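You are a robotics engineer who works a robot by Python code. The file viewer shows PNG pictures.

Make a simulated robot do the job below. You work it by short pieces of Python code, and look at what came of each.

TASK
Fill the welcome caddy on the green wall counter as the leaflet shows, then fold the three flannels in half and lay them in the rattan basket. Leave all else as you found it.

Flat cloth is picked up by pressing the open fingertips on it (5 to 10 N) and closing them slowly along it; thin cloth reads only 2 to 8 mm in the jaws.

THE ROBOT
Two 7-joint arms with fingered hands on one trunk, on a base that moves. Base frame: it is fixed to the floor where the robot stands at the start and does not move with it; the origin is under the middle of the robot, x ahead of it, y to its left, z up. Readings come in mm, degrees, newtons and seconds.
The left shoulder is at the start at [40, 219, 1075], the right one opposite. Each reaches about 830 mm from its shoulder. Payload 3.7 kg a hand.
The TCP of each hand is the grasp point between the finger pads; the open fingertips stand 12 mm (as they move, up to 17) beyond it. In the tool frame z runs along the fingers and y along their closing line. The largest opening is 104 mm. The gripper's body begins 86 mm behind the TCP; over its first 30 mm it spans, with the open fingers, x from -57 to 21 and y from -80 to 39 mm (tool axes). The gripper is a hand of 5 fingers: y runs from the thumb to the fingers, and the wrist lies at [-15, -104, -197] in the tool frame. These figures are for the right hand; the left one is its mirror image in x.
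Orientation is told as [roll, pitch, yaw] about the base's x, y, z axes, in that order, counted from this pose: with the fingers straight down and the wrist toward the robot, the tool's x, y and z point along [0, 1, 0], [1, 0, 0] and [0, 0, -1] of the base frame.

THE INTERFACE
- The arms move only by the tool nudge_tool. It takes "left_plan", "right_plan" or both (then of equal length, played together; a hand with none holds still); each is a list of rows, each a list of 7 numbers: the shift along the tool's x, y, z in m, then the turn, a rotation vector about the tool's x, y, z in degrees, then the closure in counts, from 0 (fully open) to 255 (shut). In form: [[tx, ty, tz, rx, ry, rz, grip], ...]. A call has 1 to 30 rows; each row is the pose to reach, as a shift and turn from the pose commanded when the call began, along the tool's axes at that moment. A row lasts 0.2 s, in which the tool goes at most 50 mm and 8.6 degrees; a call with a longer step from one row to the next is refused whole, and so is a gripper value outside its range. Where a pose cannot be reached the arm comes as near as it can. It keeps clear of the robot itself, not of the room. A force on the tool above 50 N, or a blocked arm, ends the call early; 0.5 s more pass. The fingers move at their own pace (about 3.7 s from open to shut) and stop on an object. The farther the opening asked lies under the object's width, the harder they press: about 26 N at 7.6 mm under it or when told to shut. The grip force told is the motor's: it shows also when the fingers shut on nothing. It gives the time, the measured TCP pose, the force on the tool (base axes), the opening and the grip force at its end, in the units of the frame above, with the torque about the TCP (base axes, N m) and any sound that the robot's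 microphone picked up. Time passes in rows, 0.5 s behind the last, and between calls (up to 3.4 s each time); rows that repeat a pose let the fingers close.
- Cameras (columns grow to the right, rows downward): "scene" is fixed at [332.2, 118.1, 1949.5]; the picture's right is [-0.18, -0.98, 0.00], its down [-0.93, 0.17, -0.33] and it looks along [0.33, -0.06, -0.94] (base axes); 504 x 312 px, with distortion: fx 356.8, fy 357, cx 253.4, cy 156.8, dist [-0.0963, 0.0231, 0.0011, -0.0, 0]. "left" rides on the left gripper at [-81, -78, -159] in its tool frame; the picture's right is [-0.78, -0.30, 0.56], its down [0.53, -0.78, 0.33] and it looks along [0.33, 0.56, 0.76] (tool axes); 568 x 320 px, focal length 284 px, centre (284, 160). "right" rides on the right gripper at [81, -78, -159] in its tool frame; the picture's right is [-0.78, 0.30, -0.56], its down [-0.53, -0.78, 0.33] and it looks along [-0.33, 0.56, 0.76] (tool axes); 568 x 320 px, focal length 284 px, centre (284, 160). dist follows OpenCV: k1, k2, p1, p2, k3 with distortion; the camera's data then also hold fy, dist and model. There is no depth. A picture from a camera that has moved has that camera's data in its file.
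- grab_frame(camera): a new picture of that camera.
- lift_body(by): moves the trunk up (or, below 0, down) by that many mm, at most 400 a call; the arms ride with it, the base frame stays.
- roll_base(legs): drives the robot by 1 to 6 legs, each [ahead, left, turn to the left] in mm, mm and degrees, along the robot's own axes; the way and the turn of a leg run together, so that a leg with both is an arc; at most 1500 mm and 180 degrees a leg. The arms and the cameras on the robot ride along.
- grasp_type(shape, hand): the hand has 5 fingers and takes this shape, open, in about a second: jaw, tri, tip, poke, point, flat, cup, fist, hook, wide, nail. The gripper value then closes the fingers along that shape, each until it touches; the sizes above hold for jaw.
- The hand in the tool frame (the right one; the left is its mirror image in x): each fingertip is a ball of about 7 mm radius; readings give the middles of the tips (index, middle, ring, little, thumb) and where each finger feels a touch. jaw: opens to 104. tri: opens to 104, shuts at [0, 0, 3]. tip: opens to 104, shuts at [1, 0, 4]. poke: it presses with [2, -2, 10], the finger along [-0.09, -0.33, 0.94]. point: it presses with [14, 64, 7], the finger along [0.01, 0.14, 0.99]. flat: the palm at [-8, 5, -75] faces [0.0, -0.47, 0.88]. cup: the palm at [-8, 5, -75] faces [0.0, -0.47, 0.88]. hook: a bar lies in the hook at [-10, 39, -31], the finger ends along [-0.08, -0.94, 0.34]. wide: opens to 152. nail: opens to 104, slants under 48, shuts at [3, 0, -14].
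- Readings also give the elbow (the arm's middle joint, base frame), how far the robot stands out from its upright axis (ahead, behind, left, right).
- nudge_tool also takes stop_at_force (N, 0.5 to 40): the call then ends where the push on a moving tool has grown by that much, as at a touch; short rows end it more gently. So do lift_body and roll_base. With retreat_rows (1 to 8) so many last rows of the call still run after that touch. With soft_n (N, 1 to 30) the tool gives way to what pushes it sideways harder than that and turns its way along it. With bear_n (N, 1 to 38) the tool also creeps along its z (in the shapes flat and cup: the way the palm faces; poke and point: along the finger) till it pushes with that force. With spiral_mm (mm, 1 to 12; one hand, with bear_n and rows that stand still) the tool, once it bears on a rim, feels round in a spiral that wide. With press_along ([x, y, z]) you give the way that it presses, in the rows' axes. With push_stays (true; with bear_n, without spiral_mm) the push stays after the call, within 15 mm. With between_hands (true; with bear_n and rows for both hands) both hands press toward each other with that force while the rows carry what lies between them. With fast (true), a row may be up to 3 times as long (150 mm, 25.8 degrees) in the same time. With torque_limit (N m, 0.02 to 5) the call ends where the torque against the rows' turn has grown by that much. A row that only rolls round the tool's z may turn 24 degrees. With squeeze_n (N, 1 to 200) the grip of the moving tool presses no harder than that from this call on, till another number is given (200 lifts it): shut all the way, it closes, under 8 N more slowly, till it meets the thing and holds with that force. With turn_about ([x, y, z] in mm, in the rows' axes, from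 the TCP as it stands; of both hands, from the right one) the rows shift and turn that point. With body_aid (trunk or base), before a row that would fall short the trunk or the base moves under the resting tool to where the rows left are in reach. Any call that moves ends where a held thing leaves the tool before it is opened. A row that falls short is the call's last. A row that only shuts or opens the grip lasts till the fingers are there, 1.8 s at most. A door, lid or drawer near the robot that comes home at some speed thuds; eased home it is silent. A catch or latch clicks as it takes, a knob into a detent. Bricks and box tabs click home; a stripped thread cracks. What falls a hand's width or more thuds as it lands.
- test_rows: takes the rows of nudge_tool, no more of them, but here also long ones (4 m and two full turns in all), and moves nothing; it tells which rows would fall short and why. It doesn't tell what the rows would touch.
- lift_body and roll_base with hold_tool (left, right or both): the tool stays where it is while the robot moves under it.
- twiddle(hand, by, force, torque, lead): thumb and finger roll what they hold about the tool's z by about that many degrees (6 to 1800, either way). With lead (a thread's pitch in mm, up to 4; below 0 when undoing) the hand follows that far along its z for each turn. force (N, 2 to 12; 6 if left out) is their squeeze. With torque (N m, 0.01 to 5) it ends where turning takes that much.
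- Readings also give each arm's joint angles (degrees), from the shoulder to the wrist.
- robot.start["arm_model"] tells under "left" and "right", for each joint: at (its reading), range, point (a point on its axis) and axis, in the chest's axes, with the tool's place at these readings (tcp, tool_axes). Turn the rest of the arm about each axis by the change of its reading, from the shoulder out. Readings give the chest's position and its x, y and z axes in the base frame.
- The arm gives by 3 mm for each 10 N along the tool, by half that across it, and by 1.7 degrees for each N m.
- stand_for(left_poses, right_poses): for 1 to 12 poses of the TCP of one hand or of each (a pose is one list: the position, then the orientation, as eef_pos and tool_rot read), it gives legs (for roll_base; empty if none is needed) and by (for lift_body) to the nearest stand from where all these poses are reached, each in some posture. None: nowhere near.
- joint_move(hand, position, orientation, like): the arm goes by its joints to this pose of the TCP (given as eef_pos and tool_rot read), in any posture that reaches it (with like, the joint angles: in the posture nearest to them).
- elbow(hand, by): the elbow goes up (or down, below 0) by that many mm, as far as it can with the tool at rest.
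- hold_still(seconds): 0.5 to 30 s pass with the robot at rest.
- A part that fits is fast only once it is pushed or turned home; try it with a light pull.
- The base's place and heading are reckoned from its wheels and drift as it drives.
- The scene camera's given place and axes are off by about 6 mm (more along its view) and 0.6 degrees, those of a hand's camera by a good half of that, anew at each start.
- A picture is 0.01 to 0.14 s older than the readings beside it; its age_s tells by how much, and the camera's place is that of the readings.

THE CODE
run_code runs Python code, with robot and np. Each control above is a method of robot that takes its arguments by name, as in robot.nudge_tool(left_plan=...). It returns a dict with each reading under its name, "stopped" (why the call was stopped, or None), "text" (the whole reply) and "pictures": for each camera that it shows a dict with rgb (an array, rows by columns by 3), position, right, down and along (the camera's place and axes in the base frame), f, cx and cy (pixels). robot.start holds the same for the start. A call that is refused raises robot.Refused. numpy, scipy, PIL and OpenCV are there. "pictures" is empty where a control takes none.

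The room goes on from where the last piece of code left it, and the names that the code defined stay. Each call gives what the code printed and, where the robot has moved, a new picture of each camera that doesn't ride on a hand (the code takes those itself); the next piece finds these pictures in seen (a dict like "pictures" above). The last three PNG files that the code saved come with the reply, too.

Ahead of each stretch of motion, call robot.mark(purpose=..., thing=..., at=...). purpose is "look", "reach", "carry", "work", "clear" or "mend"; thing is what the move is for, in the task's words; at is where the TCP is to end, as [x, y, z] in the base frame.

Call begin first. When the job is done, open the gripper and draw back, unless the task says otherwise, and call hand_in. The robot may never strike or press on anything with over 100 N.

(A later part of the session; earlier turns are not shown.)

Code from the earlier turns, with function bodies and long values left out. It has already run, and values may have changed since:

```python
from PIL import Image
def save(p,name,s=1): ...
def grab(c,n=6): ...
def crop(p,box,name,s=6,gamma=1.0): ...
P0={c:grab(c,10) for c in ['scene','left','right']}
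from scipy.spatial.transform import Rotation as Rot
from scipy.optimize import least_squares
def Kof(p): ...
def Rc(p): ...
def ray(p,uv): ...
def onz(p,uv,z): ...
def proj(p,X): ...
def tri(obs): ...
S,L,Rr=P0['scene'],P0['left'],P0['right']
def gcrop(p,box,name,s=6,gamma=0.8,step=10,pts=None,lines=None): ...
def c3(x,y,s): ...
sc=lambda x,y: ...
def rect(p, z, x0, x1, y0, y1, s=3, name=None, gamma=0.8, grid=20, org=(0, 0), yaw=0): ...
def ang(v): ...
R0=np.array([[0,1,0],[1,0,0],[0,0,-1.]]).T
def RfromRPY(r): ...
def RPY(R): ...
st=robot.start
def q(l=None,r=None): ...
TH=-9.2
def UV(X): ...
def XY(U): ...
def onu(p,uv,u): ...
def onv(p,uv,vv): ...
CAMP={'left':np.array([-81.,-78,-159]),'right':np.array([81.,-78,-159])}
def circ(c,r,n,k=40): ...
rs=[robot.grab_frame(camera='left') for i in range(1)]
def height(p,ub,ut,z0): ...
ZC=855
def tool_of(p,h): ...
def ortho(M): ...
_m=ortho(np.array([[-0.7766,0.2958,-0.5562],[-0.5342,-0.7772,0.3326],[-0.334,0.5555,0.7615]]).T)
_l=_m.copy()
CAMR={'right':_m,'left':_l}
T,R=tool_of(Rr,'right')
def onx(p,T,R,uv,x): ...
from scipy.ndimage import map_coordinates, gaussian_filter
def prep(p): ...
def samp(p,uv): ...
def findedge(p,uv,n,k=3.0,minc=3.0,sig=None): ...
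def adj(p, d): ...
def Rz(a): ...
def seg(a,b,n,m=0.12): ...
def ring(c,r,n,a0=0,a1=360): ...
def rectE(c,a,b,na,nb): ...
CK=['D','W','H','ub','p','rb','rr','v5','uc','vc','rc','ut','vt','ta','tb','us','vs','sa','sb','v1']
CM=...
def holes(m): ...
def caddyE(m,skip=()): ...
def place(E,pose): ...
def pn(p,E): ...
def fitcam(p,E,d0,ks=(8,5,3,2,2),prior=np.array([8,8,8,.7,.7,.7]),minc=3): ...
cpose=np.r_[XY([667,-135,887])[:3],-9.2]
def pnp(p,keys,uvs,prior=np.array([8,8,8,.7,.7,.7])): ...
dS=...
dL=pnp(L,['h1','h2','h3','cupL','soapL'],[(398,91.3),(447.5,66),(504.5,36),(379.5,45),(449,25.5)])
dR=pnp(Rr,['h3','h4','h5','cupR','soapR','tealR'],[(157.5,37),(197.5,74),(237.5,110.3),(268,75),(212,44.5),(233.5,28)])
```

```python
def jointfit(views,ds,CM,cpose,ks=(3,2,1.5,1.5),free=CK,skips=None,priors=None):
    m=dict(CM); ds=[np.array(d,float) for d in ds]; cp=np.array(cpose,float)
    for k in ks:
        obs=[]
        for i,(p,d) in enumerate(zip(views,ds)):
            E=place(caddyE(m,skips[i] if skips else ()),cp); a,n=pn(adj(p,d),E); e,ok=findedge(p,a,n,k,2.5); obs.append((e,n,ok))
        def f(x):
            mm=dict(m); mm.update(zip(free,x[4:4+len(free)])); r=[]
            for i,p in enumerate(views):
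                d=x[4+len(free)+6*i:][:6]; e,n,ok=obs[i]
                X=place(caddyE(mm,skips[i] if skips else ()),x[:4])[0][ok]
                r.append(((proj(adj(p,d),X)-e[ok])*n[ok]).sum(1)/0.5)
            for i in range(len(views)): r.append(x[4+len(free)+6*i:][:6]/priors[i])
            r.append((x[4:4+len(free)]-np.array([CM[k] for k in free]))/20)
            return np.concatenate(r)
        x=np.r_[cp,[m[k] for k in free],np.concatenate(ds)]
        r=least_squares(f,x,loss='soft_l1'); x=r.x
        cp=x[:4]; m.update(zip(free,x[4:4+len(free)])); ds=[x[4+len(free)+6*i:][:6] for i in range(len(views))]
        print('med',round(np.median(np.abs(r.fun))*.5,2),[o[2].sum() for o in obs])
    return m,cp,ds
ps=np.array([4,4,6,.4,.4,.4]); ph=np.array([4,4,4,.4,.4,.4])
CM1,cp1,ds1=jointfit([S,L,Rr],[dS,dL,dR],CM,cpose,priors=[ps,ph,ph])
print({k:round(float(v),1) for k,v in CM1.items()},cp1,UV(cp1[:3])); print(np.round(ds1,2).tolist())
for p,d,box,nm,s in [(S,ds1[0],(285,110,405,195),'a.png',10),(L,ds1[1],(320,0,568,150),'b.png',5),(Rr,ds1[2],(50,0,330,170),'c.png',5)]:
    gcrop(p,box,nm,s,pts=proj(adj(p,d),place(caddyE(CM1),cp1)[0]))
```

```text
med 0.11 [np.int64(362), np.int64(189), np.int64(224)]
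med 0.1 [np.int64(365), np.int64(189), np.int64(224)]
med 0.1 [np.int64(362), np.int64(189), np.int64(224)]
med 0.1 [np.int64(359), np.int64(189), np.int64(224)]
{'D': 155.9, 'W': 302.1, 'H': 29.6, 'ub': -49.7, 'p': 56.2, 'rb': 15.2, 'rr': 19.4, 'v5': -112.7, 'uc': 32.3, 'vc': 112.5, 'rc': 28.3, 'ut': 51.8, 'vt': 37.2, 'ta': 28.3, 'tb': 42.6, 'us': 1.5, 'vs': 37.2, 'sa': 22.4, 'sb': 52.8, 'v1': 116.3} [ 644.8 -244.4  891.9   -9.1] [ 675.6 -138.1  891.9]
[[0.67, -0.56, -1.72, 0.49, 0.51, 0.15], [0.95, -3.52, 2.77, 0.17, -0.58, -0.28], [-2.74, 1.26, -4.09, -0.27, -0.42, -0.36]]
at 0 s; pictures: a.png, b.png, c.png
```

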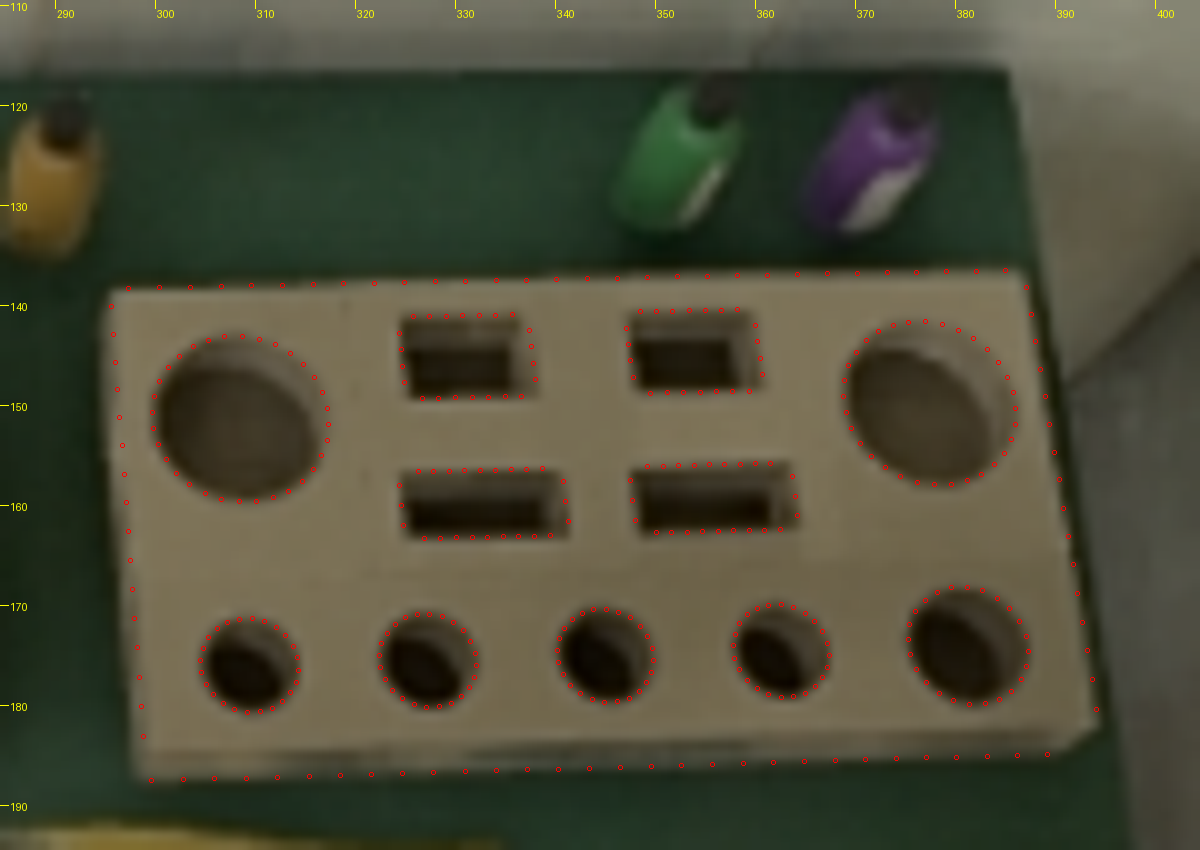

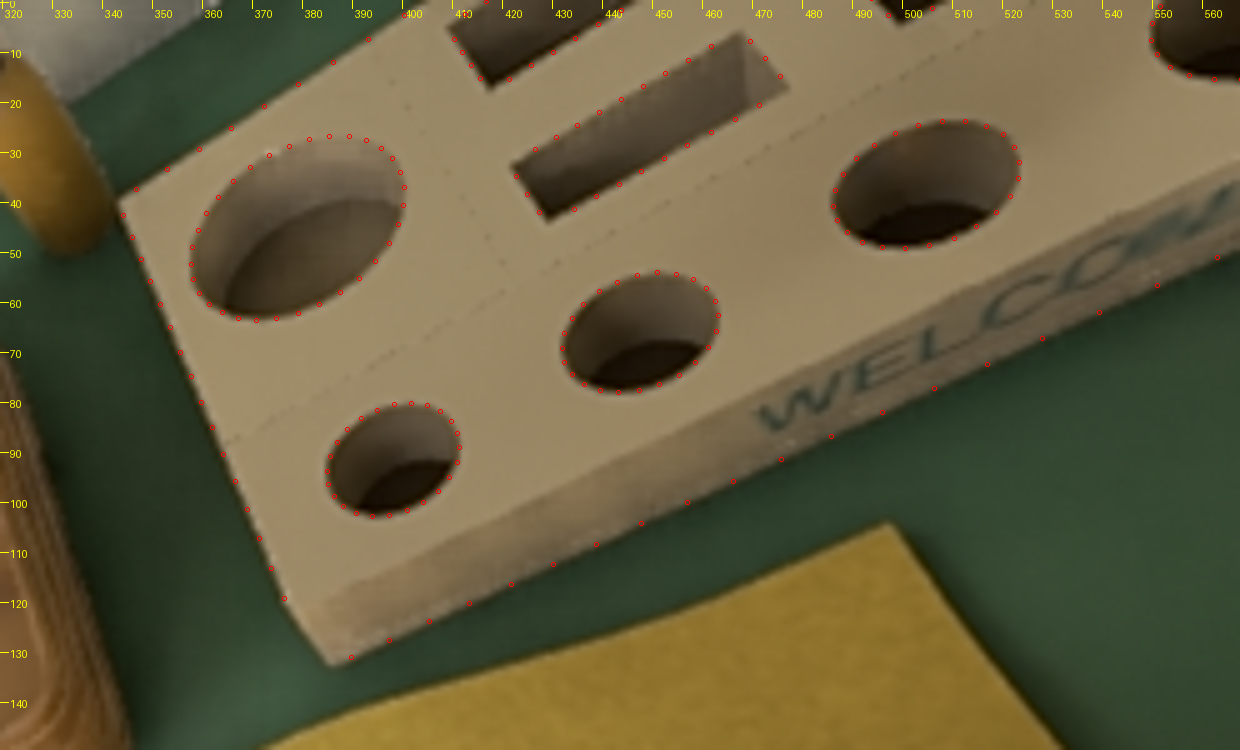

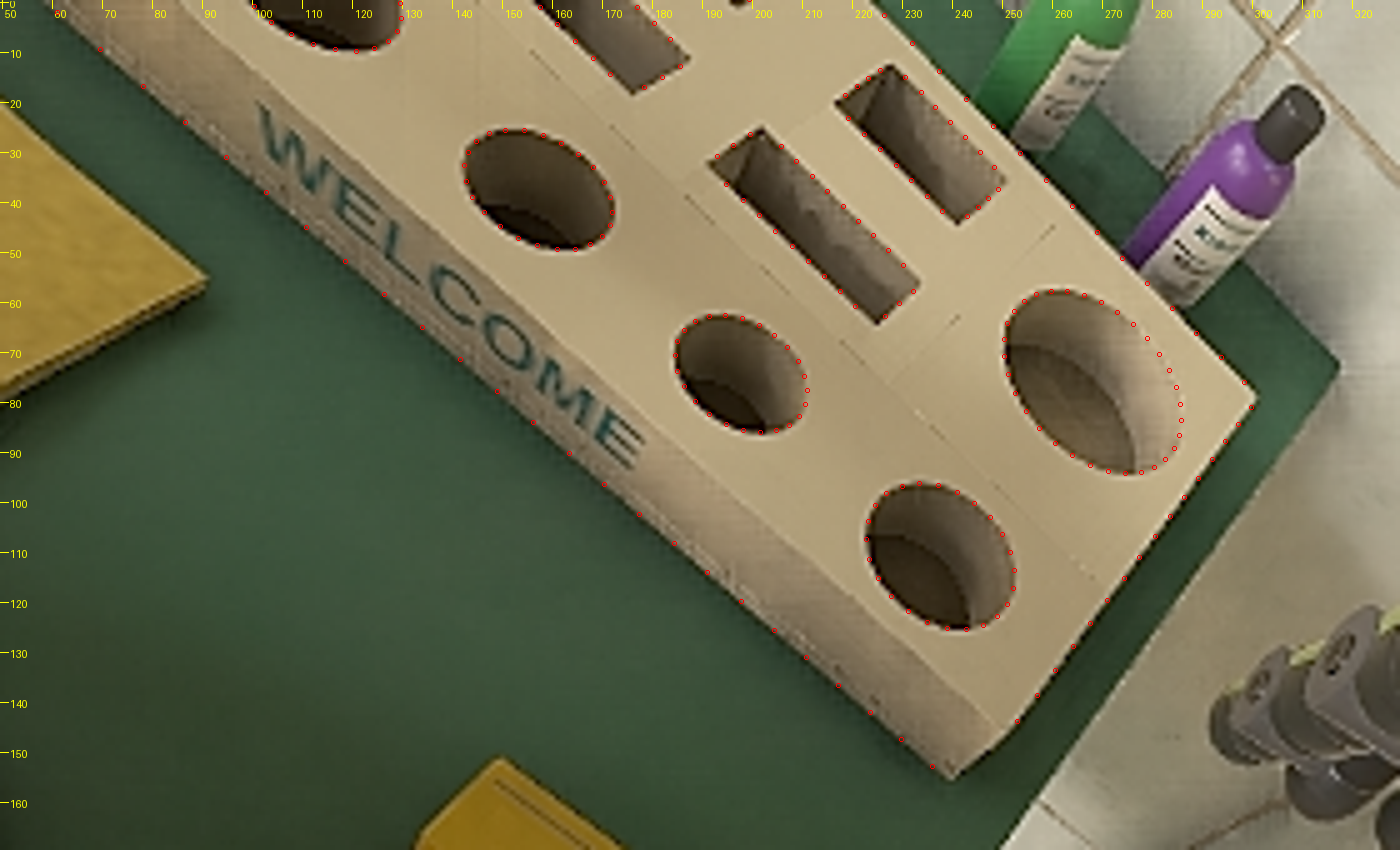

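```python
CM=CM1; cpose=cp1; ZC=cp1[2]-CM['H']
Sa,La,Ra=adj(S,ds1[0]),adj(L,ds1[1]),adj(Rr,ds1[2])
def boxloc(dims,cam):
    a,b,h=dims; E=[]
    V=lambda i,j,k:np.array([i*a/2,j*b/2,k*h])
    fx={s:s*cam[0]>a/2 for s in(-1,1)}; fy={s:s*cam[1]>b/2 for s in(-1,1)}
    return fx,fy
def boxE(dims,cam,vis=None):
    a,b,h=dims; E=[]; tags=[]
    V=lambda i,j,k:np.array([i*a/2,j*b/2,k*h])
    fx,fy=vis if vis else boxloc(dims,cam)
    for s in(-1,1):
        E.append(seg(V(s,-1,1),V(s,1,1),10)); E.append(seg(V(-1,s,1),V(1,s,1),7))
        if fx[s]: E.append(seg(V(s,-1,0),V(s,1,0),10))
        if fy[s]: E.append(seg(V(-1,s,0),V(1,s,0),7))
        for t in(-1,1):
            if fx[s] or fy[t]: E.append(seg(V(s,t,0),V(s,t,1),int(6+h/12) if False else 12,.06))
    return np.vstack([e[0] for e in E]),np.vstack([e[1] for e in E])
def sil(r0,z0,r1,z1,cam,n):
    az=np.arctan2(cam[1],cam[0]); dist=np.hypot(cam[0],cam[1]); k=(r1-r0)/(z1-z0)
    da=np.arccos(np.clip((r0+k*(cam[2]-z0))/dist,-1,1)); E=[]
    for s in(-1,1):
        t=az+s*da; u=np.array([np.cos(t),np.sin(t),0]); E.append(seg(u*r0+[0,0,z0],u*r1+[0,0,z1],n,.05))
    return E,np.degrees(az),np.degrees(da)
def bottleE(d,cam,vis=None):
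    r,hb,rc,hn,h=d   # body radius, body height, cap radius, cap start, top
    E,az,da=sil(r,1,r,hb-3,cam,10); E.append(ring((0,0,0),r,14,az-da+8,az+da-8))
    E2,az,da=sil(rc,hn+0.4*(h-hn),rc,h-1,cam,3); E+=E2; E.append(ring((0,0,h),rc,10,az+da+8,az+360-da-8))
    E.append(ring((0,0,hn),rc,7,az-da+15,az+da-15))
    return np.vstack([e[0] for e in E]),np.vstack([e[1] for e in E])
def cupE(d,cam,vis=None):
    r0,r1,h=d
    E,az,da=sil(r0,1,r1,h-2,cam,10); E.append(ring((0,0,0),r0,20,az-da+5,az+da-5)); E.append(ring((0,0,h),r1,24,az+da+5,az+360-da-5))
    return np.vstack([e[0] for e in E]),np.vstack([e[1] for e in E])
MOD={'box':boxE,'bottle':bottleE,'cup':cupE}
def poseR(x): return Rot.from_euler('xyz',[x[4],x[5],x[3]],degrees=True).as_matrix()
def objE(kind,x,p,vis=None):
    # x: x,y,z,yaw,roll,pitch,dims...
    R=poseR(x); cam=R.T@(np.array(p['position'])-x[:3])
    E=MOD[kind](x[6:],cam,vis); return E[0]@R.T+x[:3],E[1]@R.T
def fitobj(kind,x0,views,sig,ks=(4,3,2,1.5,1.5),masks=None,minc=2.5,prn=True):
    x0=np.array(x0,float); x=x0.copy(); sig=np.array(sig,float); fr=sig>0
    for k in ks:
        obs=[]
        for i,p in enumerate(views):
            vis=boxloc(x[6:],poseR(x).T@(np.array(p['position'])-x[:3])) if kind=='box' else None
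            E=objE(kind,x,p,vis); a,n=pn(p,E); kk=k*(0.6 if 'dist' in p else 1); e,ok=findedge(p,a,n,max(kk,1.25),minc)
            if masks and masks[i] is not None: ok&=masks[i](a,E[0])
            obs.append((e,n,ok,vis))
        def f(y):
            xx=x.copy(); xx[fr]=y; r=[]
            for p,(e,n,ok,vis) in zip(views,obs):
                r.append(((proj(p,objE(kind,xx,p,vis)[0][ok])-e[ok])*n[ok]).sum(1)/0.35)
            return np.r_[np.concatenate(r),(y-x0[fr])/sig[fr]]
        r=least_squares(f,x[fr],loss='cauchy' if k<2.5 else 'soft_l1'); x[fr]=r.x
    try: sd=np.sqrt(np.diag(np.linalg.inv(r.jac.T@r.jac)))
    except Exception: sd=None
    if prn: print(kind,np.round(x,1).tolist(),'UV',UV(x[:3]),'n',[int(o[2].sum()) for o in obs],'med',round(np.median(np.abs(r.fun[:-fr.sum()]))*.35,2),'sd',np.round(sd,1).tolist())
    return x
def show(kind,x,p,name,s=None,pad=14,extra=None,gamma=0.7):
    uv=proj(p,objE(kind,x,p)[0]); H,W=p['rgb'].shape[:2]
    box=(int(max(uv[:,0].min()-pad,0)),int(max(uv[:,1].min()-pad,0)),int(min(uv[:,0].max()+pad,W)),int(min(uv[:,1].max()+pad,H)))
    s=s or min(12,int(800/max(box[2]-box[0],box[3]-box[1])))
    gcrop(p,box,name,s,gamma,pts=uv if extra is None else np.vstack([uv,extra]))
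def montage(names,out):
    ims=[Image.open(n) for n in names]; W=sum(i.width for i in ims); H=max(i.height for i in ims)
    m=Image.new('RGB',(W,H)); x=0
    for i in ims: m.paste(i,(x,0)); x+=i.width
    m.save(out)
O={}
bd=[13.8,58,7,64,76]; sb=[5,5,0,0,0,0,2,0,2,4,5]
O['purple']=fitobj('bottle',[*onz(Sa,sc(598,152),ZC),0,0,0,*bd],[Sa,Ra],sb,masks=[None,lambda a,X:X[:,2]>ZC+22])
O['amber']=fitobj('bottle',[*onz(Sa,sc(115,163),ZC),0,0,0,*bd],[Sa,La],sb)
O['green']=fitobj('bottle',[*onz(Sa,sc(485,150),ZC),0,0,0,*O['purple'][6:]],[Sa,Ra],[5,5]+[0]*9,masks=[None,lambda a,X:X[:,2]>ZC+22])
O['white']=fitobj('bottle',[*onz(Sa,sc(522,943),ZC),0,0,0,*O['purple'][6:]],[Sa],[5,5]+[0]*9)
O['red']=fitobj('bottle',[*onz(Sa,(152.5,179.5),ZC),0,0,0,18,52,10,58,70],[Sa],sb)
c=np.mean([onz(Ra,u,ZC+50) for u in [(133.5,166.5),(149.5,151),(194.8,185.5),(182.5,202)]],0)
O['soapR']=fitobj('box',[c[0],c[1],ZC,-9,0,0,19.5,50,50],[Sa,Ra],[5,5,0,5,0,0,2,2,4])
c=np.mean([onz(Sa,u,ZC+50) for u in [(124.7,178),(123.3,172.3),(139,167.5),(140.3,173.2)]],0)
O['soapL']=fitobj('box',[c[0],c[1],ZC,7,0,0,*O['soapR'][6:]],[Sa],[5,5,0,5,0,0,0,0,0])
c=np.mean([onz(Sa,u,ZC+135) for u in [(131,144),(128,137),(140.5,131.5),(144,138.5)]],0)
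O['tealL']=fitobj('box',[c[0],c[1],ZC,15,0,0,25.5,40,135],[Sa],[5,5,0,5,0,0,2,2,8])
c=np.mean([onz(Sa,u,ZC+135) for u in [(402.5,236),(411,233.2),(419,246),(410,251)]],0)
O['tealR']=fitobj('box',[c[0],c[1],ZC,-72,0,0,25.5,40,135],[Sa,Ra],[5,5,0,8,0,0,2,2,8],ks=(8,6,4,3,2,1.5))
O['blue']=fitobj('cup',[*onz(Sa,(111,167.5),ZC),0,0,0,26.5,28,82],[Sa],[5,5,0,0,0,0,2,2,8])
O['pink']=fitobj('cup',[*onz(Sa,sc(505,790),ZC),0,0,0,26.5,28,82],[Sa,Ra],[5,5,0,0,0,0,2,2,8],ks=(8,6,4,3,2,1.5))
KIND=dict(purple='bottle',amber='bottle',green='bottle',white='bottle',red='bottle',soapR='box',soapL='box',tealL='box',tealR='box',blue='cup',pink='cup')
gcrop(S,(80,105,430,285),'a.png',4.5,0.7,step=0,pts=np.vstack([proj(Sa,objE(KIND[k],O[k],Sa)[0]) for k in O]))
gcrop(Rr,(0,0,340,320),'b.png',3.5,0.7,step=0,pts=np.vstack([proj(Ra,objE(KIND[k],O[k],Ra)[0]) for k in ['purple','green','soapR','tealR','pink']]))
gcrop(Rr,(230,0,568,320),'c.png',3.5,0.9)
```

```text
bottle [745.0, -366.9, 862.3, 0.0, 0.0, 0.0, 14.3, 58.0, 7.3, 65.1, 80.1] UV [ 794.1 -243.1  862.3] n [48, 35] med 0.18 sd [0.5, 0.2, 0.2, 0.3, 0.5, 0.4]
bottle [785.3, -96.9, 862.3, 0.0, 0.0, 0.0, 14.4, 58.0, 7.1, 66.0, 80.5] UV [790.7  29.9 862.3] n [54, 55] med 0.18 sd [0.4, 0.1, 0.2, 0.3, 0.5, 0.5]
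bottle [757.5, -304.4, 862.3, 0.0, 0.0, 0.0, 14.3, 58.0, 7.3, 65.1, 80.1] UV [ 796.4 -179.4  862.3] n [56, 7] med 0.23 sd [0.3, 0.2]
bottle [336.1, -205.1, 862.3, 0.0, 0.0, 0.0, 14.3, 58.0, 7.3, 65.1, 80.1] UV [ 364.5 -148.7  862.3] n [56] med 0.11 sd [0.2, 0.4]
bottle [702.6, 366.0, 862.3, 0.0, 0.0, 0.0, 19.3, 52.0, 10.1, 58.1, 67.7] UV [635.  473.6 862.3] n [57] med 0.11 sd [0.5, 0.4, 0.3, 0.5, 2.3, 2.2]
box [455.8, -318.8, 862.3, -7.3, 0.0, 0.0, 19.9, 49.6, 47.8] UV [ 500.9 -241.8  862.3] n [77, 68] med 0.19 sd [0.2, 0.1, 0.4, 0.2, 0.2, 0.7]
box [718.1, 416.5, 862.3, 7.3, 0.0, 0.0, 19.9, 49.6, 47.8] UV [642.2 526.  862.3] n [73] med 0.17 sd [0.3, 0.3, 1.1]
box [795.7, 375.0, 862.3, 14.9, 0.0, 0.0, 25.3, 39.8, 128.0] UV [725.5 497.4 862.3] n [76] med 0.12 sd [0.7, 0.5, 1.2, 0.7, 0.5, 1.4]
box [355.5, -326.7, 862.3, -77.3, 0.0, 0.0, 28.0, 40.7, 124.5] UV [ 403.1 -265.6  862.3] n [70, 39] med 0.23 sd [0.2, 0.1, 0.3, 0.2, 0.4, 0.8]
cup [765.0, 497.6, 862.3, 0.0, 0.0, 0.0, 27.5, 24.0, 83.3] UV [675.6 613.5 862.3] n [62] med 0.16 sd [0.7, 0.6, 0.6, 0.5, 1.8]
cup [410.9, -215.5, 862.3, 0.0, 0.0, 0.0, 26.6, 29.3, 82.5] UV [ 440.1 -147.1  862.3] n [60, 31] med 0.18 sd [0.1, 0.2, 0.2, 0.2, 0.6]
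at 0 s; pictures: a.png, b.png, c.png
```

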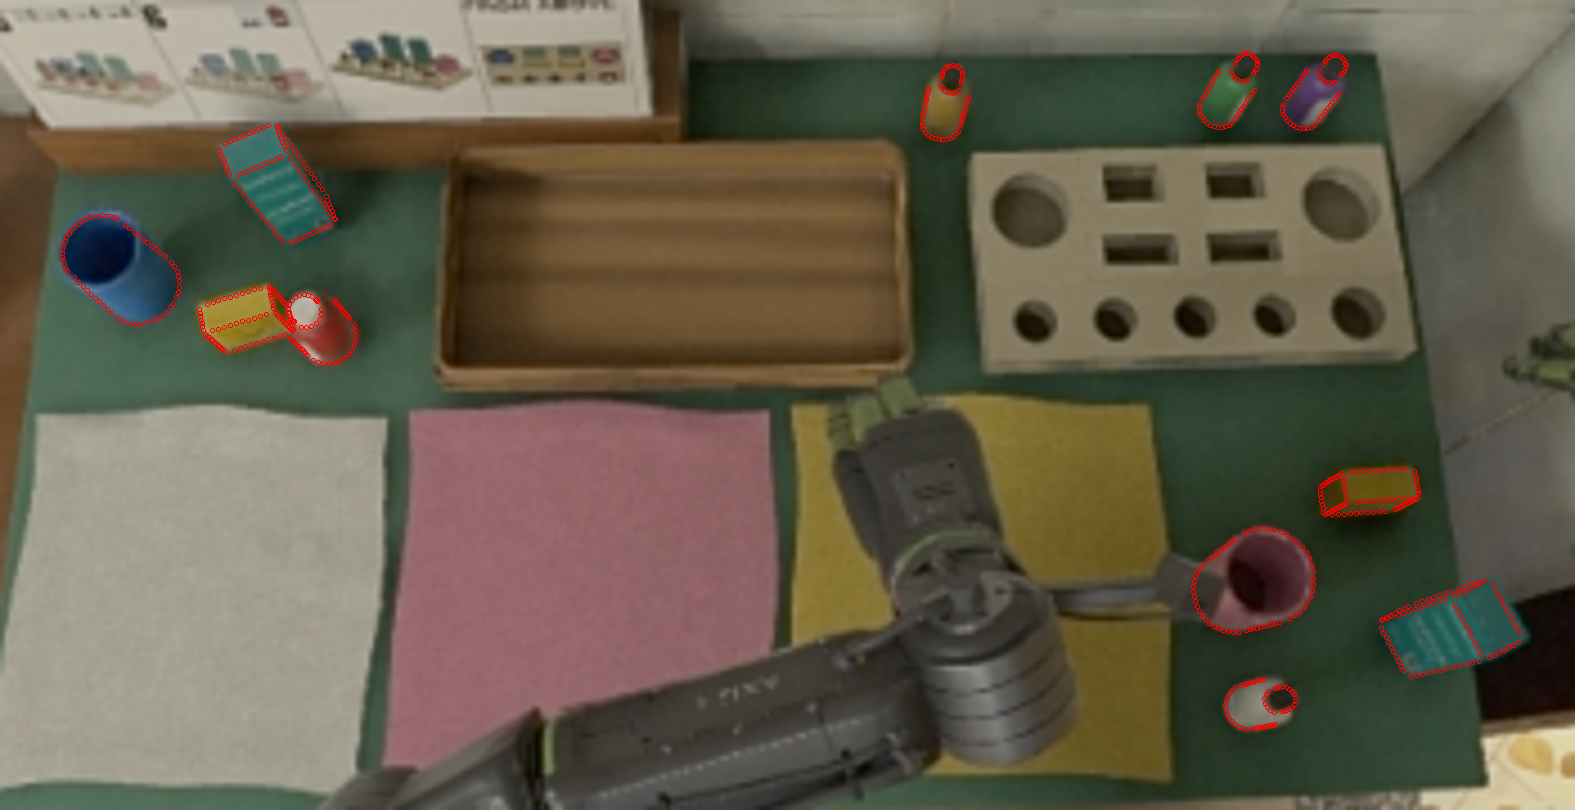

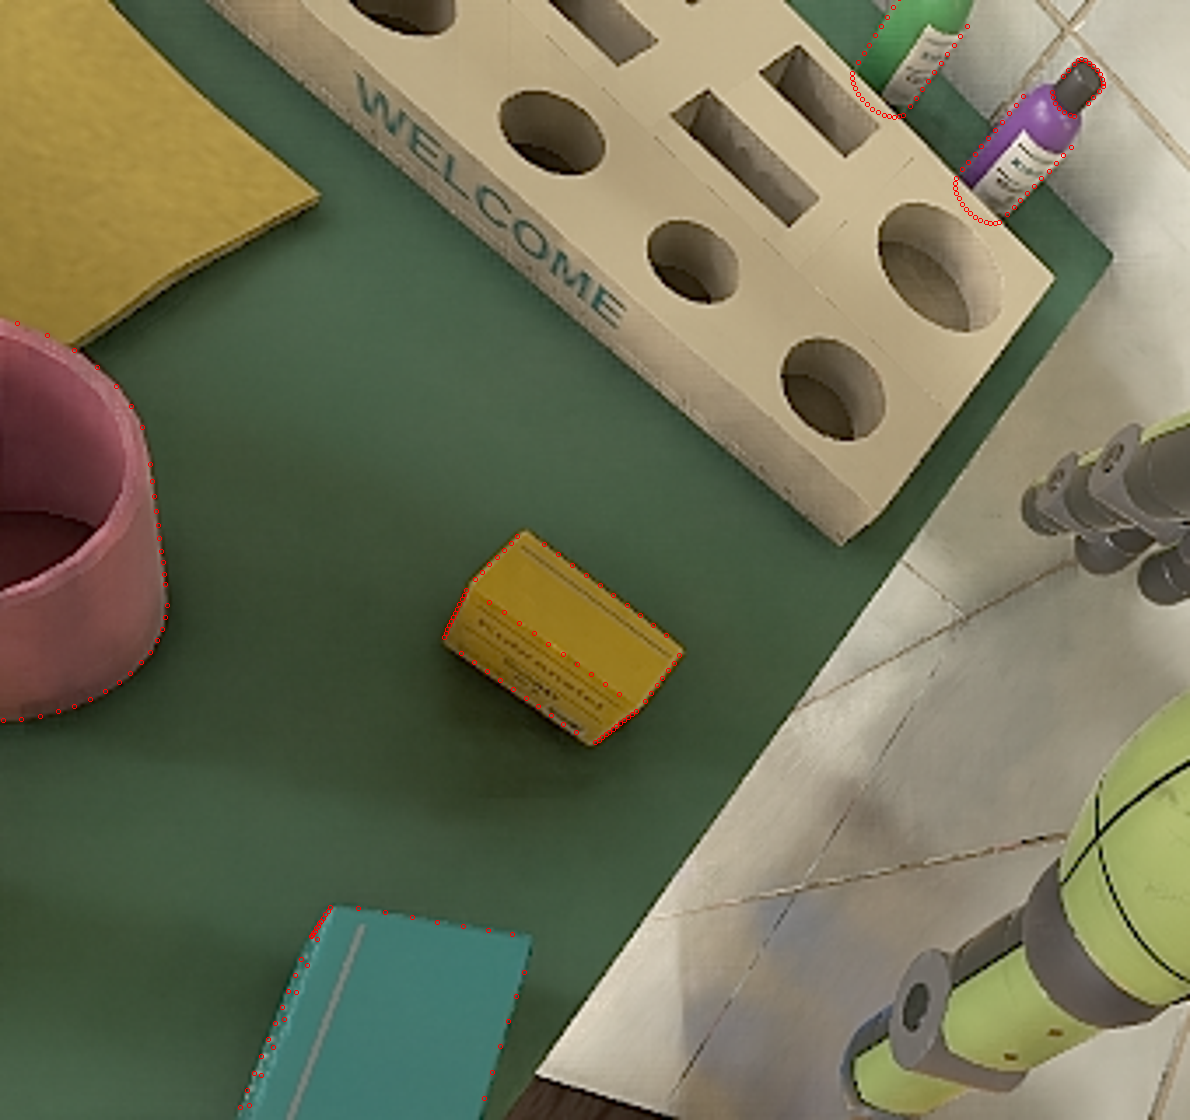

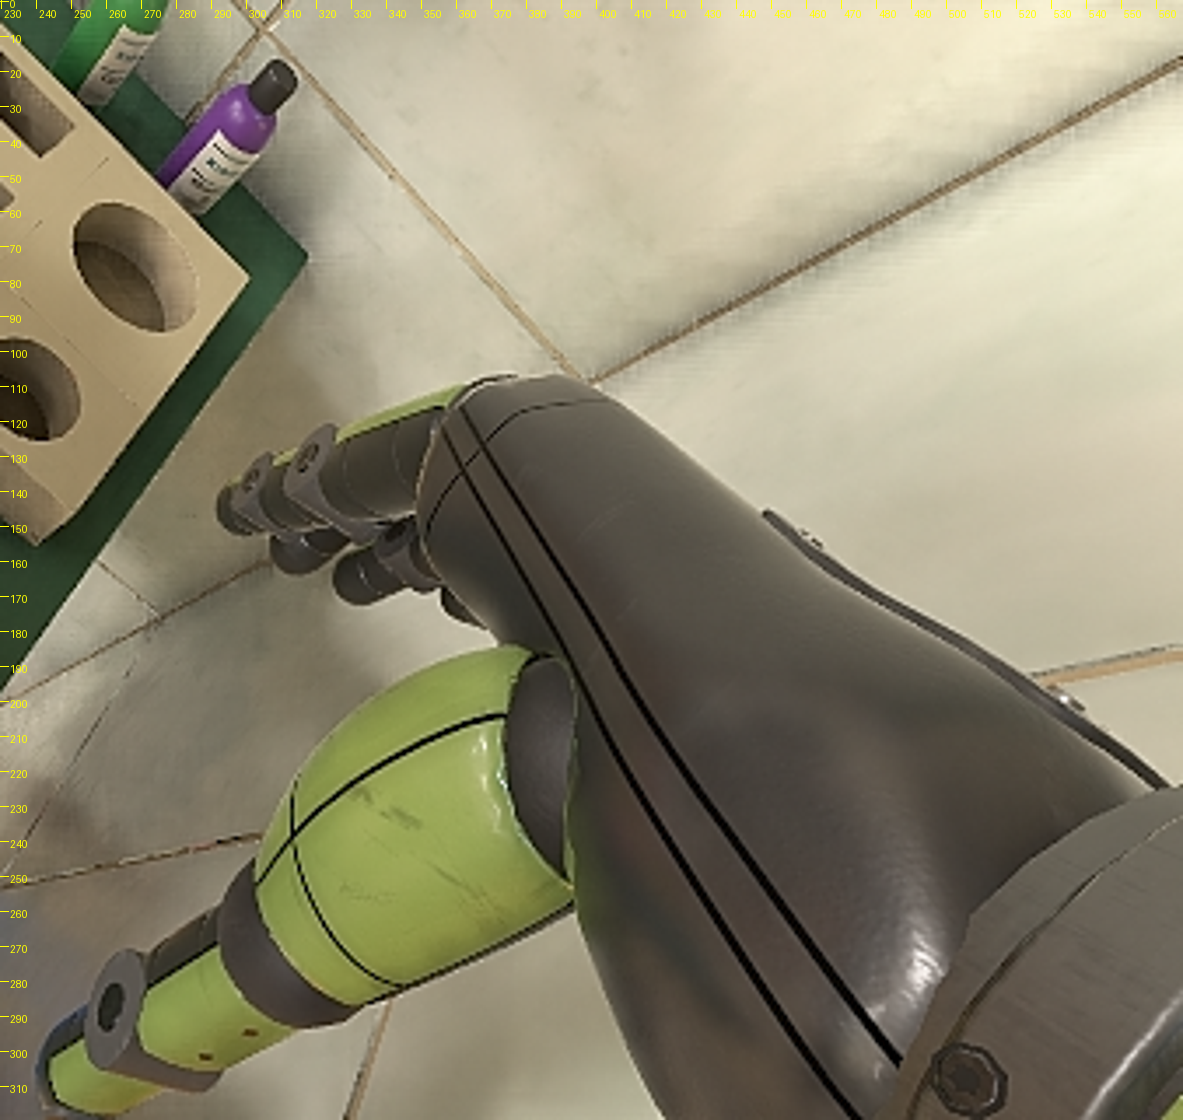

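```python
for o in [[(Sa,(364.5,107)),(Ra,(305,8))],[(Sa,(432,107)),(Ra,(397.5,109))],[(Sa,(385.5,116.5)),(Ra,(317.5,72.7))]]:
    X,e=tri(o); print(UV(X),e)
print('counter corner',UV(onz(Ra,(317.5,72.7),ZC)),UV(onz(Sa,(385.5,116.5),ZC)),'front',UV(onz(Sa,(409.5,279),ZC)),UV(onz(Sa,(75,285),ZC)))
for k,c in holes(CM).items(): print(k,UV(Rz(cpose[3])@np.array([*c,0])+cpose[:3]))
AM=robot.start['arm_model']
def fk(h,qd,full=False):
    m=AM[h]; R=np.eye(3); t=np.zeros(3); pts=[]; axs=[]
    for i in range(7):
        a=np.array(m['axis'][i]); a=a/np.linalg.norm(a); p=np.array(m['point'][i])
        pts.append(R@p+t); axs.append(R@a)
        Ri=Rot.from_rotvec(a*np.radians(qd[i]-m['at'][i])).as_matrix()
        t=t+R@(p-Ri@p); R=R@Ri
    T=R@np.array(m['tcp'])+t; Rt=R@ortho(np.array(m['tool_axes']).T)
    return (T,Rt,np.array(pts),np.array(axs)) if full else (T,Rt)
RNG=np.array(AM['left']['range'])
def ik(h,T,R,q0,elb=None,it=60,we=0.02):
    q=np.array(q0,float)
    for i in range(it):
        t,r,pts,ax=fk(h,q,True)
        e=np.r_[T-t,300*Rot.from_matrix(R@r.T).as_rotvec()]
        J=np.vstack([np.cross(ax,t-pts).T,300*ax.T])
        Jp=J.T@np.linalg.inv(J@J.T+25*np.eye(6)); dq=Jp@e
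        if elb is not None:
            Je=np.zeros((3,7)); Je[:,:3]=np.cross(ax[:3],pts[3]-pts[:3]).T
            n=np.linalg.svd(J)[2][-1]; g=Je@n; dq=dq+n*np.clip(g@(elb-pts[3])/(g@g+3e3),-.15,.15)*(i<it-12)
        dq*=min(1,0.3/np.abs(dq).max()) if np.abs(dq).max()>0 else 1
        q=np.clip(q+np.degrees(dq),RNG[:,0]+1,RNG[:,1]-1)
        if elb is None and np.linalg.norm(e)<0.1: break
    t,r,pts,ax=fk(h,q,True)
    return q,np.linalg.norm(np.r_[T-t,300*Rot.from_matrix(R@r.T).as_rotvec()]),pts
def RU(yaw=0,tilt=0,roll=0):
    # tool orientation in the base frame: yaw about z from counter axes; tilt>0 leans the hand back toward the robot (fingers point to the wall); roll>0 leans the hand to the right
    return Rz(TH)@Rot.from_euler('y',-tilt,degrees=True).as_matrix()@Rot.from_euler('x',roll,degrees=True).as_matrix()@Rz(yaw)@R0
def wd(h,stand,uvz,R):
    # wrist distance from the shoulder ; stand = (u,v,heading rel. counter,chest z)
    W=XY(uvz)+R@np.array([-15 if h=='right' else 15,-104,-197]); B=XY([stand[0],stand[1],stand[3]])
    sh=B+Rz(TH+stand[2])@np.array([38.7,219 if h=='left' else -219,0]); return np.linalg.norm(W-sh)
poses=[('right','tealR pick',[403,-266,975],RU(-68)),('right','tealR pick2',[403,-266,975],RU(112)),('right','tealR pick3',[403,-266,975],RU(22)),('right','teal put',[727,-175,1000],RU(0)),('right','teal put90',[727,-175,1000],RU(90)),
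('right','pink',[440,-147,930],RU(0)),('right','pink put',[708,-250,950],RU(0)),('right','soap',[501,-242,900],RU(2,8)),('right','soap put',[677,-175,920],RU(0,8)),('right','white',[364,-149,920],RU(0,0)),('right','white60',[364,-149,920],RU(60,0)),
('right','green',[796,-179,935],RU(90,8)),('right','green0',[796,-179,935],RU(0,8)),('right','amber',[791,30,935],RU(0,12)),
('left','tealL',[725,497,975],RU(24)),('left','teal put',[727,-101,1000],RU(0)),('left','blue',[676,613,930],RU(0)),('left','blue put',[708,-26,950],RU(-30)),('left','soap',[642,526,900],RU(16,8)),('left','soap put',[677,-101,920],RU(0,8)),('left','red put',[626,-251,940],RU(-60)),('left','green',[796,-179,935],RU(-90,8)),('left','amber',[791,30,935],RU(-30,12))]
stands=[(0,0,9,1075),(100,60,-10,1130),(130,60,0,1130),(130,80,-10,1130),(160,100,-10,1130),(190,60,0,1130)]
for h,n,p,R in poses: print(h,n.ljust(12),[int(wd(h,s,p,R)) for s in stands])
```

```text
[ 851.2 -221.4  916.7] [1.5, 1.5]
[ 844.9 -450.2  922.7] [0.8, 0.8]
[ 843.6 -311.4  857.1] [0.2, 0.2]
counter corner [ 836.  -310.1  862.3] [ 841.2 -309.4  862.3] front [ 307.3 -303.2  862.3] [315.2 687.7 862.3]
h1 [625.7 -21.9 891.9]
h2 [625.8 -78.1 891.9]
h3 [ 625.9 -134.3  891.9]
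h4 [ 626.  -190.4  891.9]
h5 [ 626.1 -250.9  891.9]
cupL [707.7 -25.6 891.9]
cupR [ 708.1 -250.5  891.9]
tealL [ 727.4 -100.8  891.9]
tealR [ 727.5 -175.3  891.9]
soapL [ 677.1 -101.   891.9]
soapR [ 677.2 -175.3  891.9]
right tealR pick   [296, 253, 186, 226, 201, 129]
right tealR pick2  [421, 407, 351, 392, 379, 304]
right tealR pick3  [280, 266, 218, 257, 251, 185]
right teal put     [564, 527, 460, 499, 472, 401]
right teal put90   [684, 655, 589, 630, 606, 531]
right pink         [272, 235, 167, 206, 180, 107]
right pink put     [539, 514, 448, 489, 466, 390]
right soap         [302, 292, 231, 273, 257, 181]
right soap put     [475, 448, 380, 420, 393, 320]
right white        [197, 160, 92, 132, 109, 34]
right white60      [258, 240, 179, 221, 206, 130]
right green        [716, 693, 627, 668, 643, 568]
right green0       [594, 566, 498, 538, 510, 438]
right amber        [619, 576, 510, 542, 507, 454]
left tealL        [673, 491, 494, 456, 421, 440]
left teal put     [702, 574, 586, 564, 556, 541]
left blue         [699, 534, 533, 498, 463, 489]
left blue put     [651, 505, 516, 488, 474, 463]
left soap         [584, 416, 417, 381, 345, 369]
left soap put     [624, 513, 526, 507, 503, 484]
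left red put      [696, 589, 601, 583, 580, 561]
left green        [836, 697, 709, 682, 668, 658]
left amber        [678, 523, 533, 502, 483, 477]
at 0 s; pictures: none, as the robot has not moved
```

```python
def chest_of(stand): return XY([stand[0],stand[1],stand[3]]),Rz(TH+stand[2])
def walld(P):
    du=np.maximum(350-P[...,0],0); dv=np.maximum(P[...,1]+np.where(P[...,0]<450,432,446),0); return np.hypot(du,dv)
def elbow_at(h,W,sw):
    sh=np.array(AM[h]['point'][1]); d=W-sh; L_=np.linalg.norm(d); a=d/L_
    x=(318**2-293.6**2+L_**2)/(2*L_); r=np.sqrt(max(318**2-x*x,0))
    up=np.array([0,0,1.])-a[2]*a; up/=np.linalg.norm(up); out=np.cross(up,a)*(1 if h=='left' else -1)
    return sh+a*x+r*(np.cos(np.radians(sw))*out+np.sin(np.radians(sw))*up)
def scan(h,stand,uvz,R,sws=(-60,-30,0,30,60),q0=None):
    B,C=chest_of(stand); T=C.T@(XY(uvz)-B); Rl=C.T@R; W=T+Rl@np.array([-15 if h=='right' else 15,-104,-197]); out=[]
    for sw in sws:
        el=elbow_at(h,W,sw); q,e,pts=ik(h,T,Rl,AM[h]['at'] if q0 is None else q0,el,it=45)
        E=UV(pts[3]@C.T+B); Wp=UV(pts[5]@C.T+B); ln=np.linspace(E,Wp,8)
        mg=np.min(np.minimum(q-RNG[:,0],RNG[:,1]-q))
        out.append((sw,e,np.linalg.norm(pts[3]-el),mg,walld(ln).min(),q,E))
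    return out
import time; t0=time.time()
poses=[('right','tealR pick',[403,-266,975],RU(-68)),('right','tealR pre',[403,-266,1050],RU(-68)),('right','teal put',[727,-175,1010],RU(0)),
('right','pink',[440,-147,930],RU(0)),('right','pink put',[708,-250,950],RU(0)),('right','soap',[501,-242,900],RU(2,8)),('right','soap put',[677,-175,920],RU(0,8)),('right','white',[364,-149,920],RU(30,0)),
('right','purple',[794,-243,935],RU(0,3)),('right','amber',[791,30,935],RU(0,8)),
('left','tealL',[725,497,975],RU(24)),('left','teal put',[727,-101,1010],RU(0)),('left','blue',[676,613,930],RU(0)),('left','blue put',[708,-26,950],RU(-20)),('left','soap put',[677,-101,920],RU(0,8)),('left','red put',[626,-251,940],RU(-60))]
for stand in [(170,130,-15,1145)]:
    print(stand)
    for h,n,p,R in poses:
        o=scan(h,stand,p,R); print(h,n.ljust(11),int(wd(h,stand,p,R)),' | '.join(f"{a[0]}: e{a[1]:.0f} de{a[2]:.0f} m{a[3]:.0f} w{a[4]:.0f}" for a in o))
print(time.time()-t0)
```

```text
(170, 130, -15, 1145)
right tealR pick  217 -60: e22 de303 m1 w156 | -30: e22 de168 m1 w156 | 0: e22 de22 m1 w156 | 30: e25 de1 m1 w173 | 60: e28 de22 m1 w209
right tealR pre   239 -60: e14 de269 m1 w159 | -30: e14 de133 m1 w159 | 0: e0 de0 m1 w162 | 30: e0 de0 m2 w206 | 60: e0 de36 m1 w240
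right teal put    486 -60: e22 de251 m1 w120 | -30: e22 de170 m1 w120 | 0: e22 de78 m1 w120 | 30: e26 de19 m1 w121 | 60: e175 de102 m1 w116
right pink        199 -60: e63 de330 m1 w152 | -30: e63 de197 m1 w152 | 0: e63 de50 m1 w152 | 30: e68 de6 m1 w154 | 60: e77 de20 m1 w181
right pink put    485 -60: e26 de267 m1 w99 | -30: e26 de189 m1 w99 | 0: e26 de99 m1 w99 | 30: e5 de4 m1 w102 | 60: e110 de60 m1 w103
right soap        285 -60: e0 de315 m1 w137 | -30: e0 de191 m1 w137 | 0: e0 de54 m1 w137 | 30: e0 de1 m12 w133 | 60: e0 de1 m8 w142
right soap put    410 -60: e14 de327 m1 w99 | -30: e14 de234 m1 w99 | 0: e14 de125 m1 w99 | 30: e4 de9 m1 w100 | 60: e117 de70 m1 w124
right white       181 -60: e66 de6 m1 w184 | -30: e78 de9 m1 w179 | 0: e93 de16 m1 w174 | 30: e106 de16 m1 w172 | 60: e111 de17 m1 w177
right purple      555 -60: e138 de244 m1 w118 | -30: e138 de186 m1 w118 | 0: e138 de121 m1 w118 | 30: e138 de74 m1 w118 | 60: e174 de102 m1 w69
right amber       521 -60: e289 de337 m1 w120 | -30: e289 de264 m1 w120 | 0: e289 de200 m1 w120 | 30: e289 de180 m1 w120 | 60: e289 de221 m1 w120
left tealL       385 -60: e0 de0 m5 w914 | -30: e0 de0 m20 w914 | 0: e0 de3 m23 w914 | 30: e0 de116 m1 w914 | 60: e0 de231 m1 w914
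left teal put    554 -60: e0 de0 m3 w360 | -30: e0 de0 m12 w360 | 0: e0 de0 m16 w360 | 30: e0 de0 m14 w360 | 60: e0 de0 m6 w360
left blue        427 -60: e0 de58 m1 w1033 | -30: e0 de0 m16 w1059 | 0: e0 de0 m41 w1070 | 30: e0 de0 m34 w1063 | 60: e0 de6 m1 w1013
left blue put    467 -60: e0 de0 m14 w470 | -30: e0 de0 m23 w470 | 0: e0 de0 m38 w470 | 30: e0 de0 m30 w470 | 60: e0 de0 m6 w470
left soap put    506 -60: e0 de0 m7 w360 | -30: e0 de0 m14 w360 | 0: e0 de0 m18 w360 | 30: e0 de0 m14 w360 | 60: e0 de0 m3 w360
left red put     582 -60: e114 de47 m1 w347 | -30: e18 de8 m1 w300 | 0: e0 de0 m2 w293 | 30: e20 de9 m1 w302 | 60: e93 de46 m1 w343
1.0033178329467773
at 0 s; pictures: none, as the robot has not moved
```

```python
QN=[70,40,-60,100,60,-60,40]
for stand in [(170,130,-15,1145),(130,130,-15,1145)]:
    print(stand)
    for h,n,p,R in poses:
        o=scan(h,stand,p,R,q0=QN); print(h,n.ljust(11),int(wd(h,stand,p,R)),' | '.join(f"{a[0]}: e{a[1]:.0f} de{a[2]:.0f} m{a[3]:.0f} w{a[4]:.0f}" for a in o), o[1][5].round(),o[1][6].round())
```

```text
(170, 130, -15, 1145)
right tealR pick  217 -60: e40 de235 m1 w150 | -30: e39 de94 m1 w150 | 0: e21 de0 m1 w154 | 30: e24 de51 m1 w165 | 60: e24 de196 m1 w165 [  65.   72.  -55.  143.   60. -114.  112.] [ 178. -404. 1109.]
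right tealR pre   239 -60: e52 de244 m1 w151 | -30: e52 de106 m1 w151 | 0: e0 de0 m1 w162 | 30: e0 de50 m1 w190 | 60: e0 de192 m1 w190 [ 101.   72.  -74.  142.   79. -114.  112.] [ 184. -405. 1174.]
right teal put    486 -60: e0 de0 m18 w194 | -30: e0 de0 m32 w130 | 0: e0 de0 m51 w108 | 30: e0 de0 m22 w134 | 60: e4 de27 m1 w180 [ 75.  30. -54.  82.  55. -83.  26.] [ 380. -302. 1087.]
right pink        199 -60: e46 de13 m1 w212 | -30: e52 de4 m1 w171 | 0: e60 de5 m1 w154 | 30: e66 de46 m1 w151 | 60: e66 de193 m1 w151 [ 24.  57. -22. 143.  49. -95.  47.] [ 172. -366.  990.]
right pink put    485 -60: e0 de0 m25 w162 | -30: e0 de0 m40 w100 | 0: e0 de0 m57 w80 | 30: e0 de0 m17 w100 | 60: e4 de46 m1 w128 [ 66.  39. -50.  83.  56. -75.  17.] [ 334. -333. 1054.]
right soap        285 -60: e0 de0 m12 w171 | -30: e0 de1 m12 w154 | 0: e0 de1 m12 w141 | 30: e0 de70 m1 w136 | 60: e0 de206 m1 w136 [  4.  57.  -3. 132.  49. -71.  22.] [ 114. -356.  976.]
right soap put    410 -60: e0 de0 m29 w186 | -30: e0 de0 m41 w110 | 0: e0 de0 m41 w79 | 30: e0 de0 m16 w97 | 60: e13 de54 m1 w132 [ 54.  40. -49. 103.  41. -72.  34.] [ 306. -331. 1009.]
right white       181 -60: e108 de65 m1 w166 | -30: e94 de68 m1 w172 | 0: e94 de13 m1 w174 | 30: e106 de16 m1 w172 | 60: e111 de17 m1 w177 [ 149.  113. -146.  143.   76.  -69.    6.] [  32. -366. 1042.]
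right purple      555 -60: e0 de0 m39 w188 | -30: e0 de0 m49 w149 | 0: e0 de0 m53 w132 | 30: e0 de0 m23 w147 | 60: e4 de17 m1 w178 [ 73.  26. -56.  57.  56. -63.   9.] [ 392. -283. 1072.]
right amber       521 -60: e0 de0 m17 w317 | -30: e0 de0 m27 w261 | 0: e0 de0 m30 w255 | 30: e0 de0 m26 w277 | 60: e0 de0 m5 w321 [ 71.   4. -65.  71.  32. -72.  45.] [ 443. -171. 1050.]
left tealL       385 -60: e0 de0 m5 w914 | -30: e0 de0 m20 w914 | 0: e0 de7 m34 w914 | 30: e0 de116 m1 w914 | 60: e0 de231 m1 w914 [ 20.  68.   1. 110.  45. -95.  50.] [ 398.  603. 1042.]
left teal put    554 -60: e0 de0 m3 w360 | -30: e0 de0 m12 w360 | 0: e0 de0 m16 w360 | 30: e0 de0 m14 w360 | 60: e0 de0 m6 w360 [ 82. -11. -62.  57.  30. -98.  68.] [ 541.  180. 1114.]
left blue        427 -60: e0 de58 m1 w1033 | -30: e0 de0 m16 w1059 | 0: e0 de0 m41 w1070 | 30: e0 de0 m34 w1063 | 60: e0 de6 m1 w1013 [ 153.  116. -131.   99.   66.  -75.    3.] [ 296.  626. 1026.]
left blue put    467 -60: e0 de0 m14 w470 | -30: e0 de0 m23 w470 | 0: e0 de0 m38 w470 | 30: e0 de0 m30 w470 | 60: e0 de0 m6 w470 [ 70.  11. -63.  88.  36. -92.  56.] [ 565.  295. 1048.]
left soap put    506 -60: e0 de0 m7 w360 | -30: e0 de0 m14 w360 | 0: e0 de0 m18 w360 | 30: e0 de0 m14 w360 | 60: e0 de0 m3 w360 [  68.   -7.  -71.   75.   17. -101.   80.] [ 532.  200. 1037.]
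left red put     582 -60: e114 de47 m1 w347 | -30: e18 de8 m1 w300 | 0: e0 de0 m2 w293 | 30: e20 de9 m1 w302 | 60: e93 de46 m1 w343 [ 78. -22. -66.  42.  51. -65.  17.] [ 503.  129. 1094.]
(130, 130, -15, 1145)
right tealR pick  255 -60: e40 de228 m1 w160 | -30: e38 de92 m1 w160 | 0: e0 de0 m5 w162 | 30: e0 de12 m1 w179 | 60: e1 de154 m1 w179 [  72.   66.  -63.  139.   58. -114.  111.] [ 172. -400. 1110.]
right tealR pre   273 -60: e39 de246 m1 w159 | -30: e39 de112 m1 w159 | 0: e0 de0 m1 w166 | 30: e0 de9 m1 w201 | 60: e1 de149 m1 w201 [ 101.   66.  -78.  135.   74. -114.  111.] [ 175. -400. 1179.]
right teal put    525 -60: e0 de0 m25 w210 | -30: e0 de0 m37 w155 | 0: e0 de0 m52 w136 | 30: e0 de0 m24 w158 | 60: e2 de16 m1 w202 [ 79.  24. -56.  69.  55. -78.  21.] [ 364. -277. 1100.]
right pink        236 -60: e0 de0 m2 w229 | -30: e0 de0 m2 w184 | 0: e0 de1 m2 w167 | 30: e0 de6 m1 w167 | 60: e5 de149 m1 w167 [ 35.  54. -32. 142.  48. -94.  46.] [ 168. -363.  994.]
right pink put    522 -60: e0 de0 m31 w173 | -30: e0 de0 m44 w123 | 0: e0 de0 m57 w106 | 30: e0 de0 m21 w123 | 60: e5 de29 m1 w153 [ 71.  33. -53.  70.  57. -71.  13.] [ 325. -311. 1067.]
right soap        317 -60: e0 de0 m19 w170 | -30: e0 de0 m19 w152 | 0: e0 de1 m19 w140 | 30: e0 de33 m1 w135 | 60: e0 de166 m1 w135 [ 18.  56. -15. 125.  48. -70.  23.] [ 114. -362.  981.]
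right soap put    449 -60: e0 de0 m33 w197 | -30: e0 de0 m46 w129 | 0: e0 de0 m51 w101 | 30: e0 de0 m19 w117 | 60: e5 de41 m1 w153 [ 59.  35. -52.  93.  42. -69.  31.] [ 294. -316. 1019.]
right white       211 -60: e27 de1 m1 w211 | -30: e31 de2 m1 w204 | 0: e37 de6 m1 w197 | 30: e38 de121 m1 w196 | 60: e38 de261 m1 w196 [  1.  59.   3. 143.  71. -81.   7.] [  62. -360.  986.]
right purple      593 -60: e0 de0 m33 w188 | -30: e0 de0 m34 w188 | 0: e0 de0 m34 w182 | 30: e0 de0 m26 w188 | 60: e0 de7 m1 w188 [ 79.  16. -58.  36.  61. -57.  -0.] [ 388. -239. 1099.]
right amber       560 -60: e0 de0 m13 w336 | -30: e0 de0 m21 w292 | 0: e0 de0 m24 w276 | 30: e0 de0 m20 w293 | 60: e0 de0 m3 w338 [ 74.  -2. -64.  55.  35. -65.  39.] [ 415. -140. 1069.]
left tealL       423 -60: e0 de0 m10 w914 | -30: e0 de0 m23 w914 | 0: e0 de0 m42 w914 | 30: e0 de71 m1 w914 | 60: e0 de181 m1 w914 [ 35.  67. -13. 100.  44. -92.  48.] [ 386.  590. 1050.]
left teal put    580 -60: e0 de0 m2 w360 | -30: e0 de0 m10 w360 | 0: e0 de0 m12 w360 | 30: e0 de0 m11 w360 | 60: e0 de0 m5 w360 [ 85. -13. -61.  43.  30. -90.  62.] [ 495.  167. 1131.]
left blue        457 -60: e0 de99 m1 w1053 | -30: e0 de0 m2 w1056 | 0: e0 de0 m45 w1068 | 30: e0 de0 m38 w1060 | 60: e0 de4 m1 w1008 [ 167.  112. -145.   91.   65.  -73.    3.] [ 293.  623. 1034.]
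left blue put    497 -60: e0 de0 m20 w470 | -30: e0 de0 m28 w470 | 0: e0 de0 m37 w470 | 30: e0 de0 m29 w470 | 60: e0 de0 m4 w470 [ 72.  10. -62.  78.  37. -87.  51.] [ 527.  289. 1058.]
left soap put    529 -60: e0 de0 m7 w360 | -30: e0 de0 m15 w360 | 0: e0 de0 m18 w360 | 30: e0 de0 m14 w360 | 60: e0 de0 m4 w360 [ 70.  -8. -69.  67.  17. -94.  76.] [ 494.  198. 1046.]
left red put     605 -60: e147 de74 m1 w372 | -30: e147 de75 m1 w372 | 0: e60 de33 m1 w324 | 30: e103 de57 m1 w353 | 60: e103 de62 m1 w353 [ 70. -22. -26.  35.  16. -70.  -2.] [ 462.  139. 1062.]
at 0 s; pictures: none, as the robot has not moved
```

```python
LAST={}
def keep(r,prn=False):
    LAST.update({k:v for k,v in r.items() if k not in('pictures',)})
    if prn: print(r['text'])
    return r
keep(robot.start)
robot.mark(purpose='reach',thing='teal box (right) for the welcome caddy',at=[355,-327,978])
r=keep(robot.grasp_type(shape='tri',hand='right'),True)
pR1=grab('right',6); T,R=tool_of(pR1,'right'); print(T,RPY(R))
ls=[proj(pR1,circ(T+R@np.array(f),7,T+R@np.array(f)-pR1['position'])) for f in r['right_fingertips']]
gcrop(pR1,(200,80,440,320),'a.png',4,0.7,lines=ls)
gcrop(grab('scene',4),(380,150,504,270),'b.png',8,0.7)
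```

```text
clock: 0.9
left_eef_pos: [475.3, -4.3, 1042.6]
left_tool_rot: [0.0, 0.6, -0.3]
left_contact_force: [-0.1, 0.0, -0.1]
left_ft_torque: [0.0, -0.02, 0.0]
left_grip_width: 103.7
left_gripper_force: 0.1
left_shape: jaw
left_fingertips: [[-5.8, 58.1, 2.8], [10.3, 59.3, 4.7], [27.8, 59.7, 0.2], [43.1, 57.5, -18.4], [-0.5, -59.1, 1.8]]
left_joint angles: [109.0, 17.7, -80.8, 99.7, 74.2, -96.0, 79.6]
left_elbow: [330.0, 297.1, 1177.9]
right_eef_pos: [442.5, -393.4, 1005.3]
right_tool_rot: [0.2, -0.1, -0.3]
right_contact_force: [-0.1, 0.4, -0.1]
right_ft_torque: [-0.06, -0.01, -0.03]
right_grip_width: 102.1
right_gripper_force: 0.1
right_shape: tri
right_fingertips: [[7.6, 58.1, 3.1], [-9.9, 58.5, 3.7], [-24.8, -7.3, -50.6], [-35.7, -10.0, -55.2], [0.2, -59.3, 1.2]]
right_joint angles: [-2.8, 109.5, 14.1, 112.4, 94.3, -59.3, 30.7]
right_elbow: [64.8, -517.0, 1184.0]
trunk travel left (down, up): [-312.0, 159.0]
robot x, y, heading: [-2.9, 0.5, -0.2]
stands out: [550.0, 390.0, 360.0, 590.0]
chest position: [1.2, -1.9, 1074.3]
chest axes: [[1.0, 0.0, -0.0012], [0.0, 1.0, 0.0017], [0.0012, -0.0017, 1.0]]
[ 442.6 -392.7 1004. ] [ 0.2 -0.1 -0.3]
at 1 s; pictures: scene, a.png, b.png
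```

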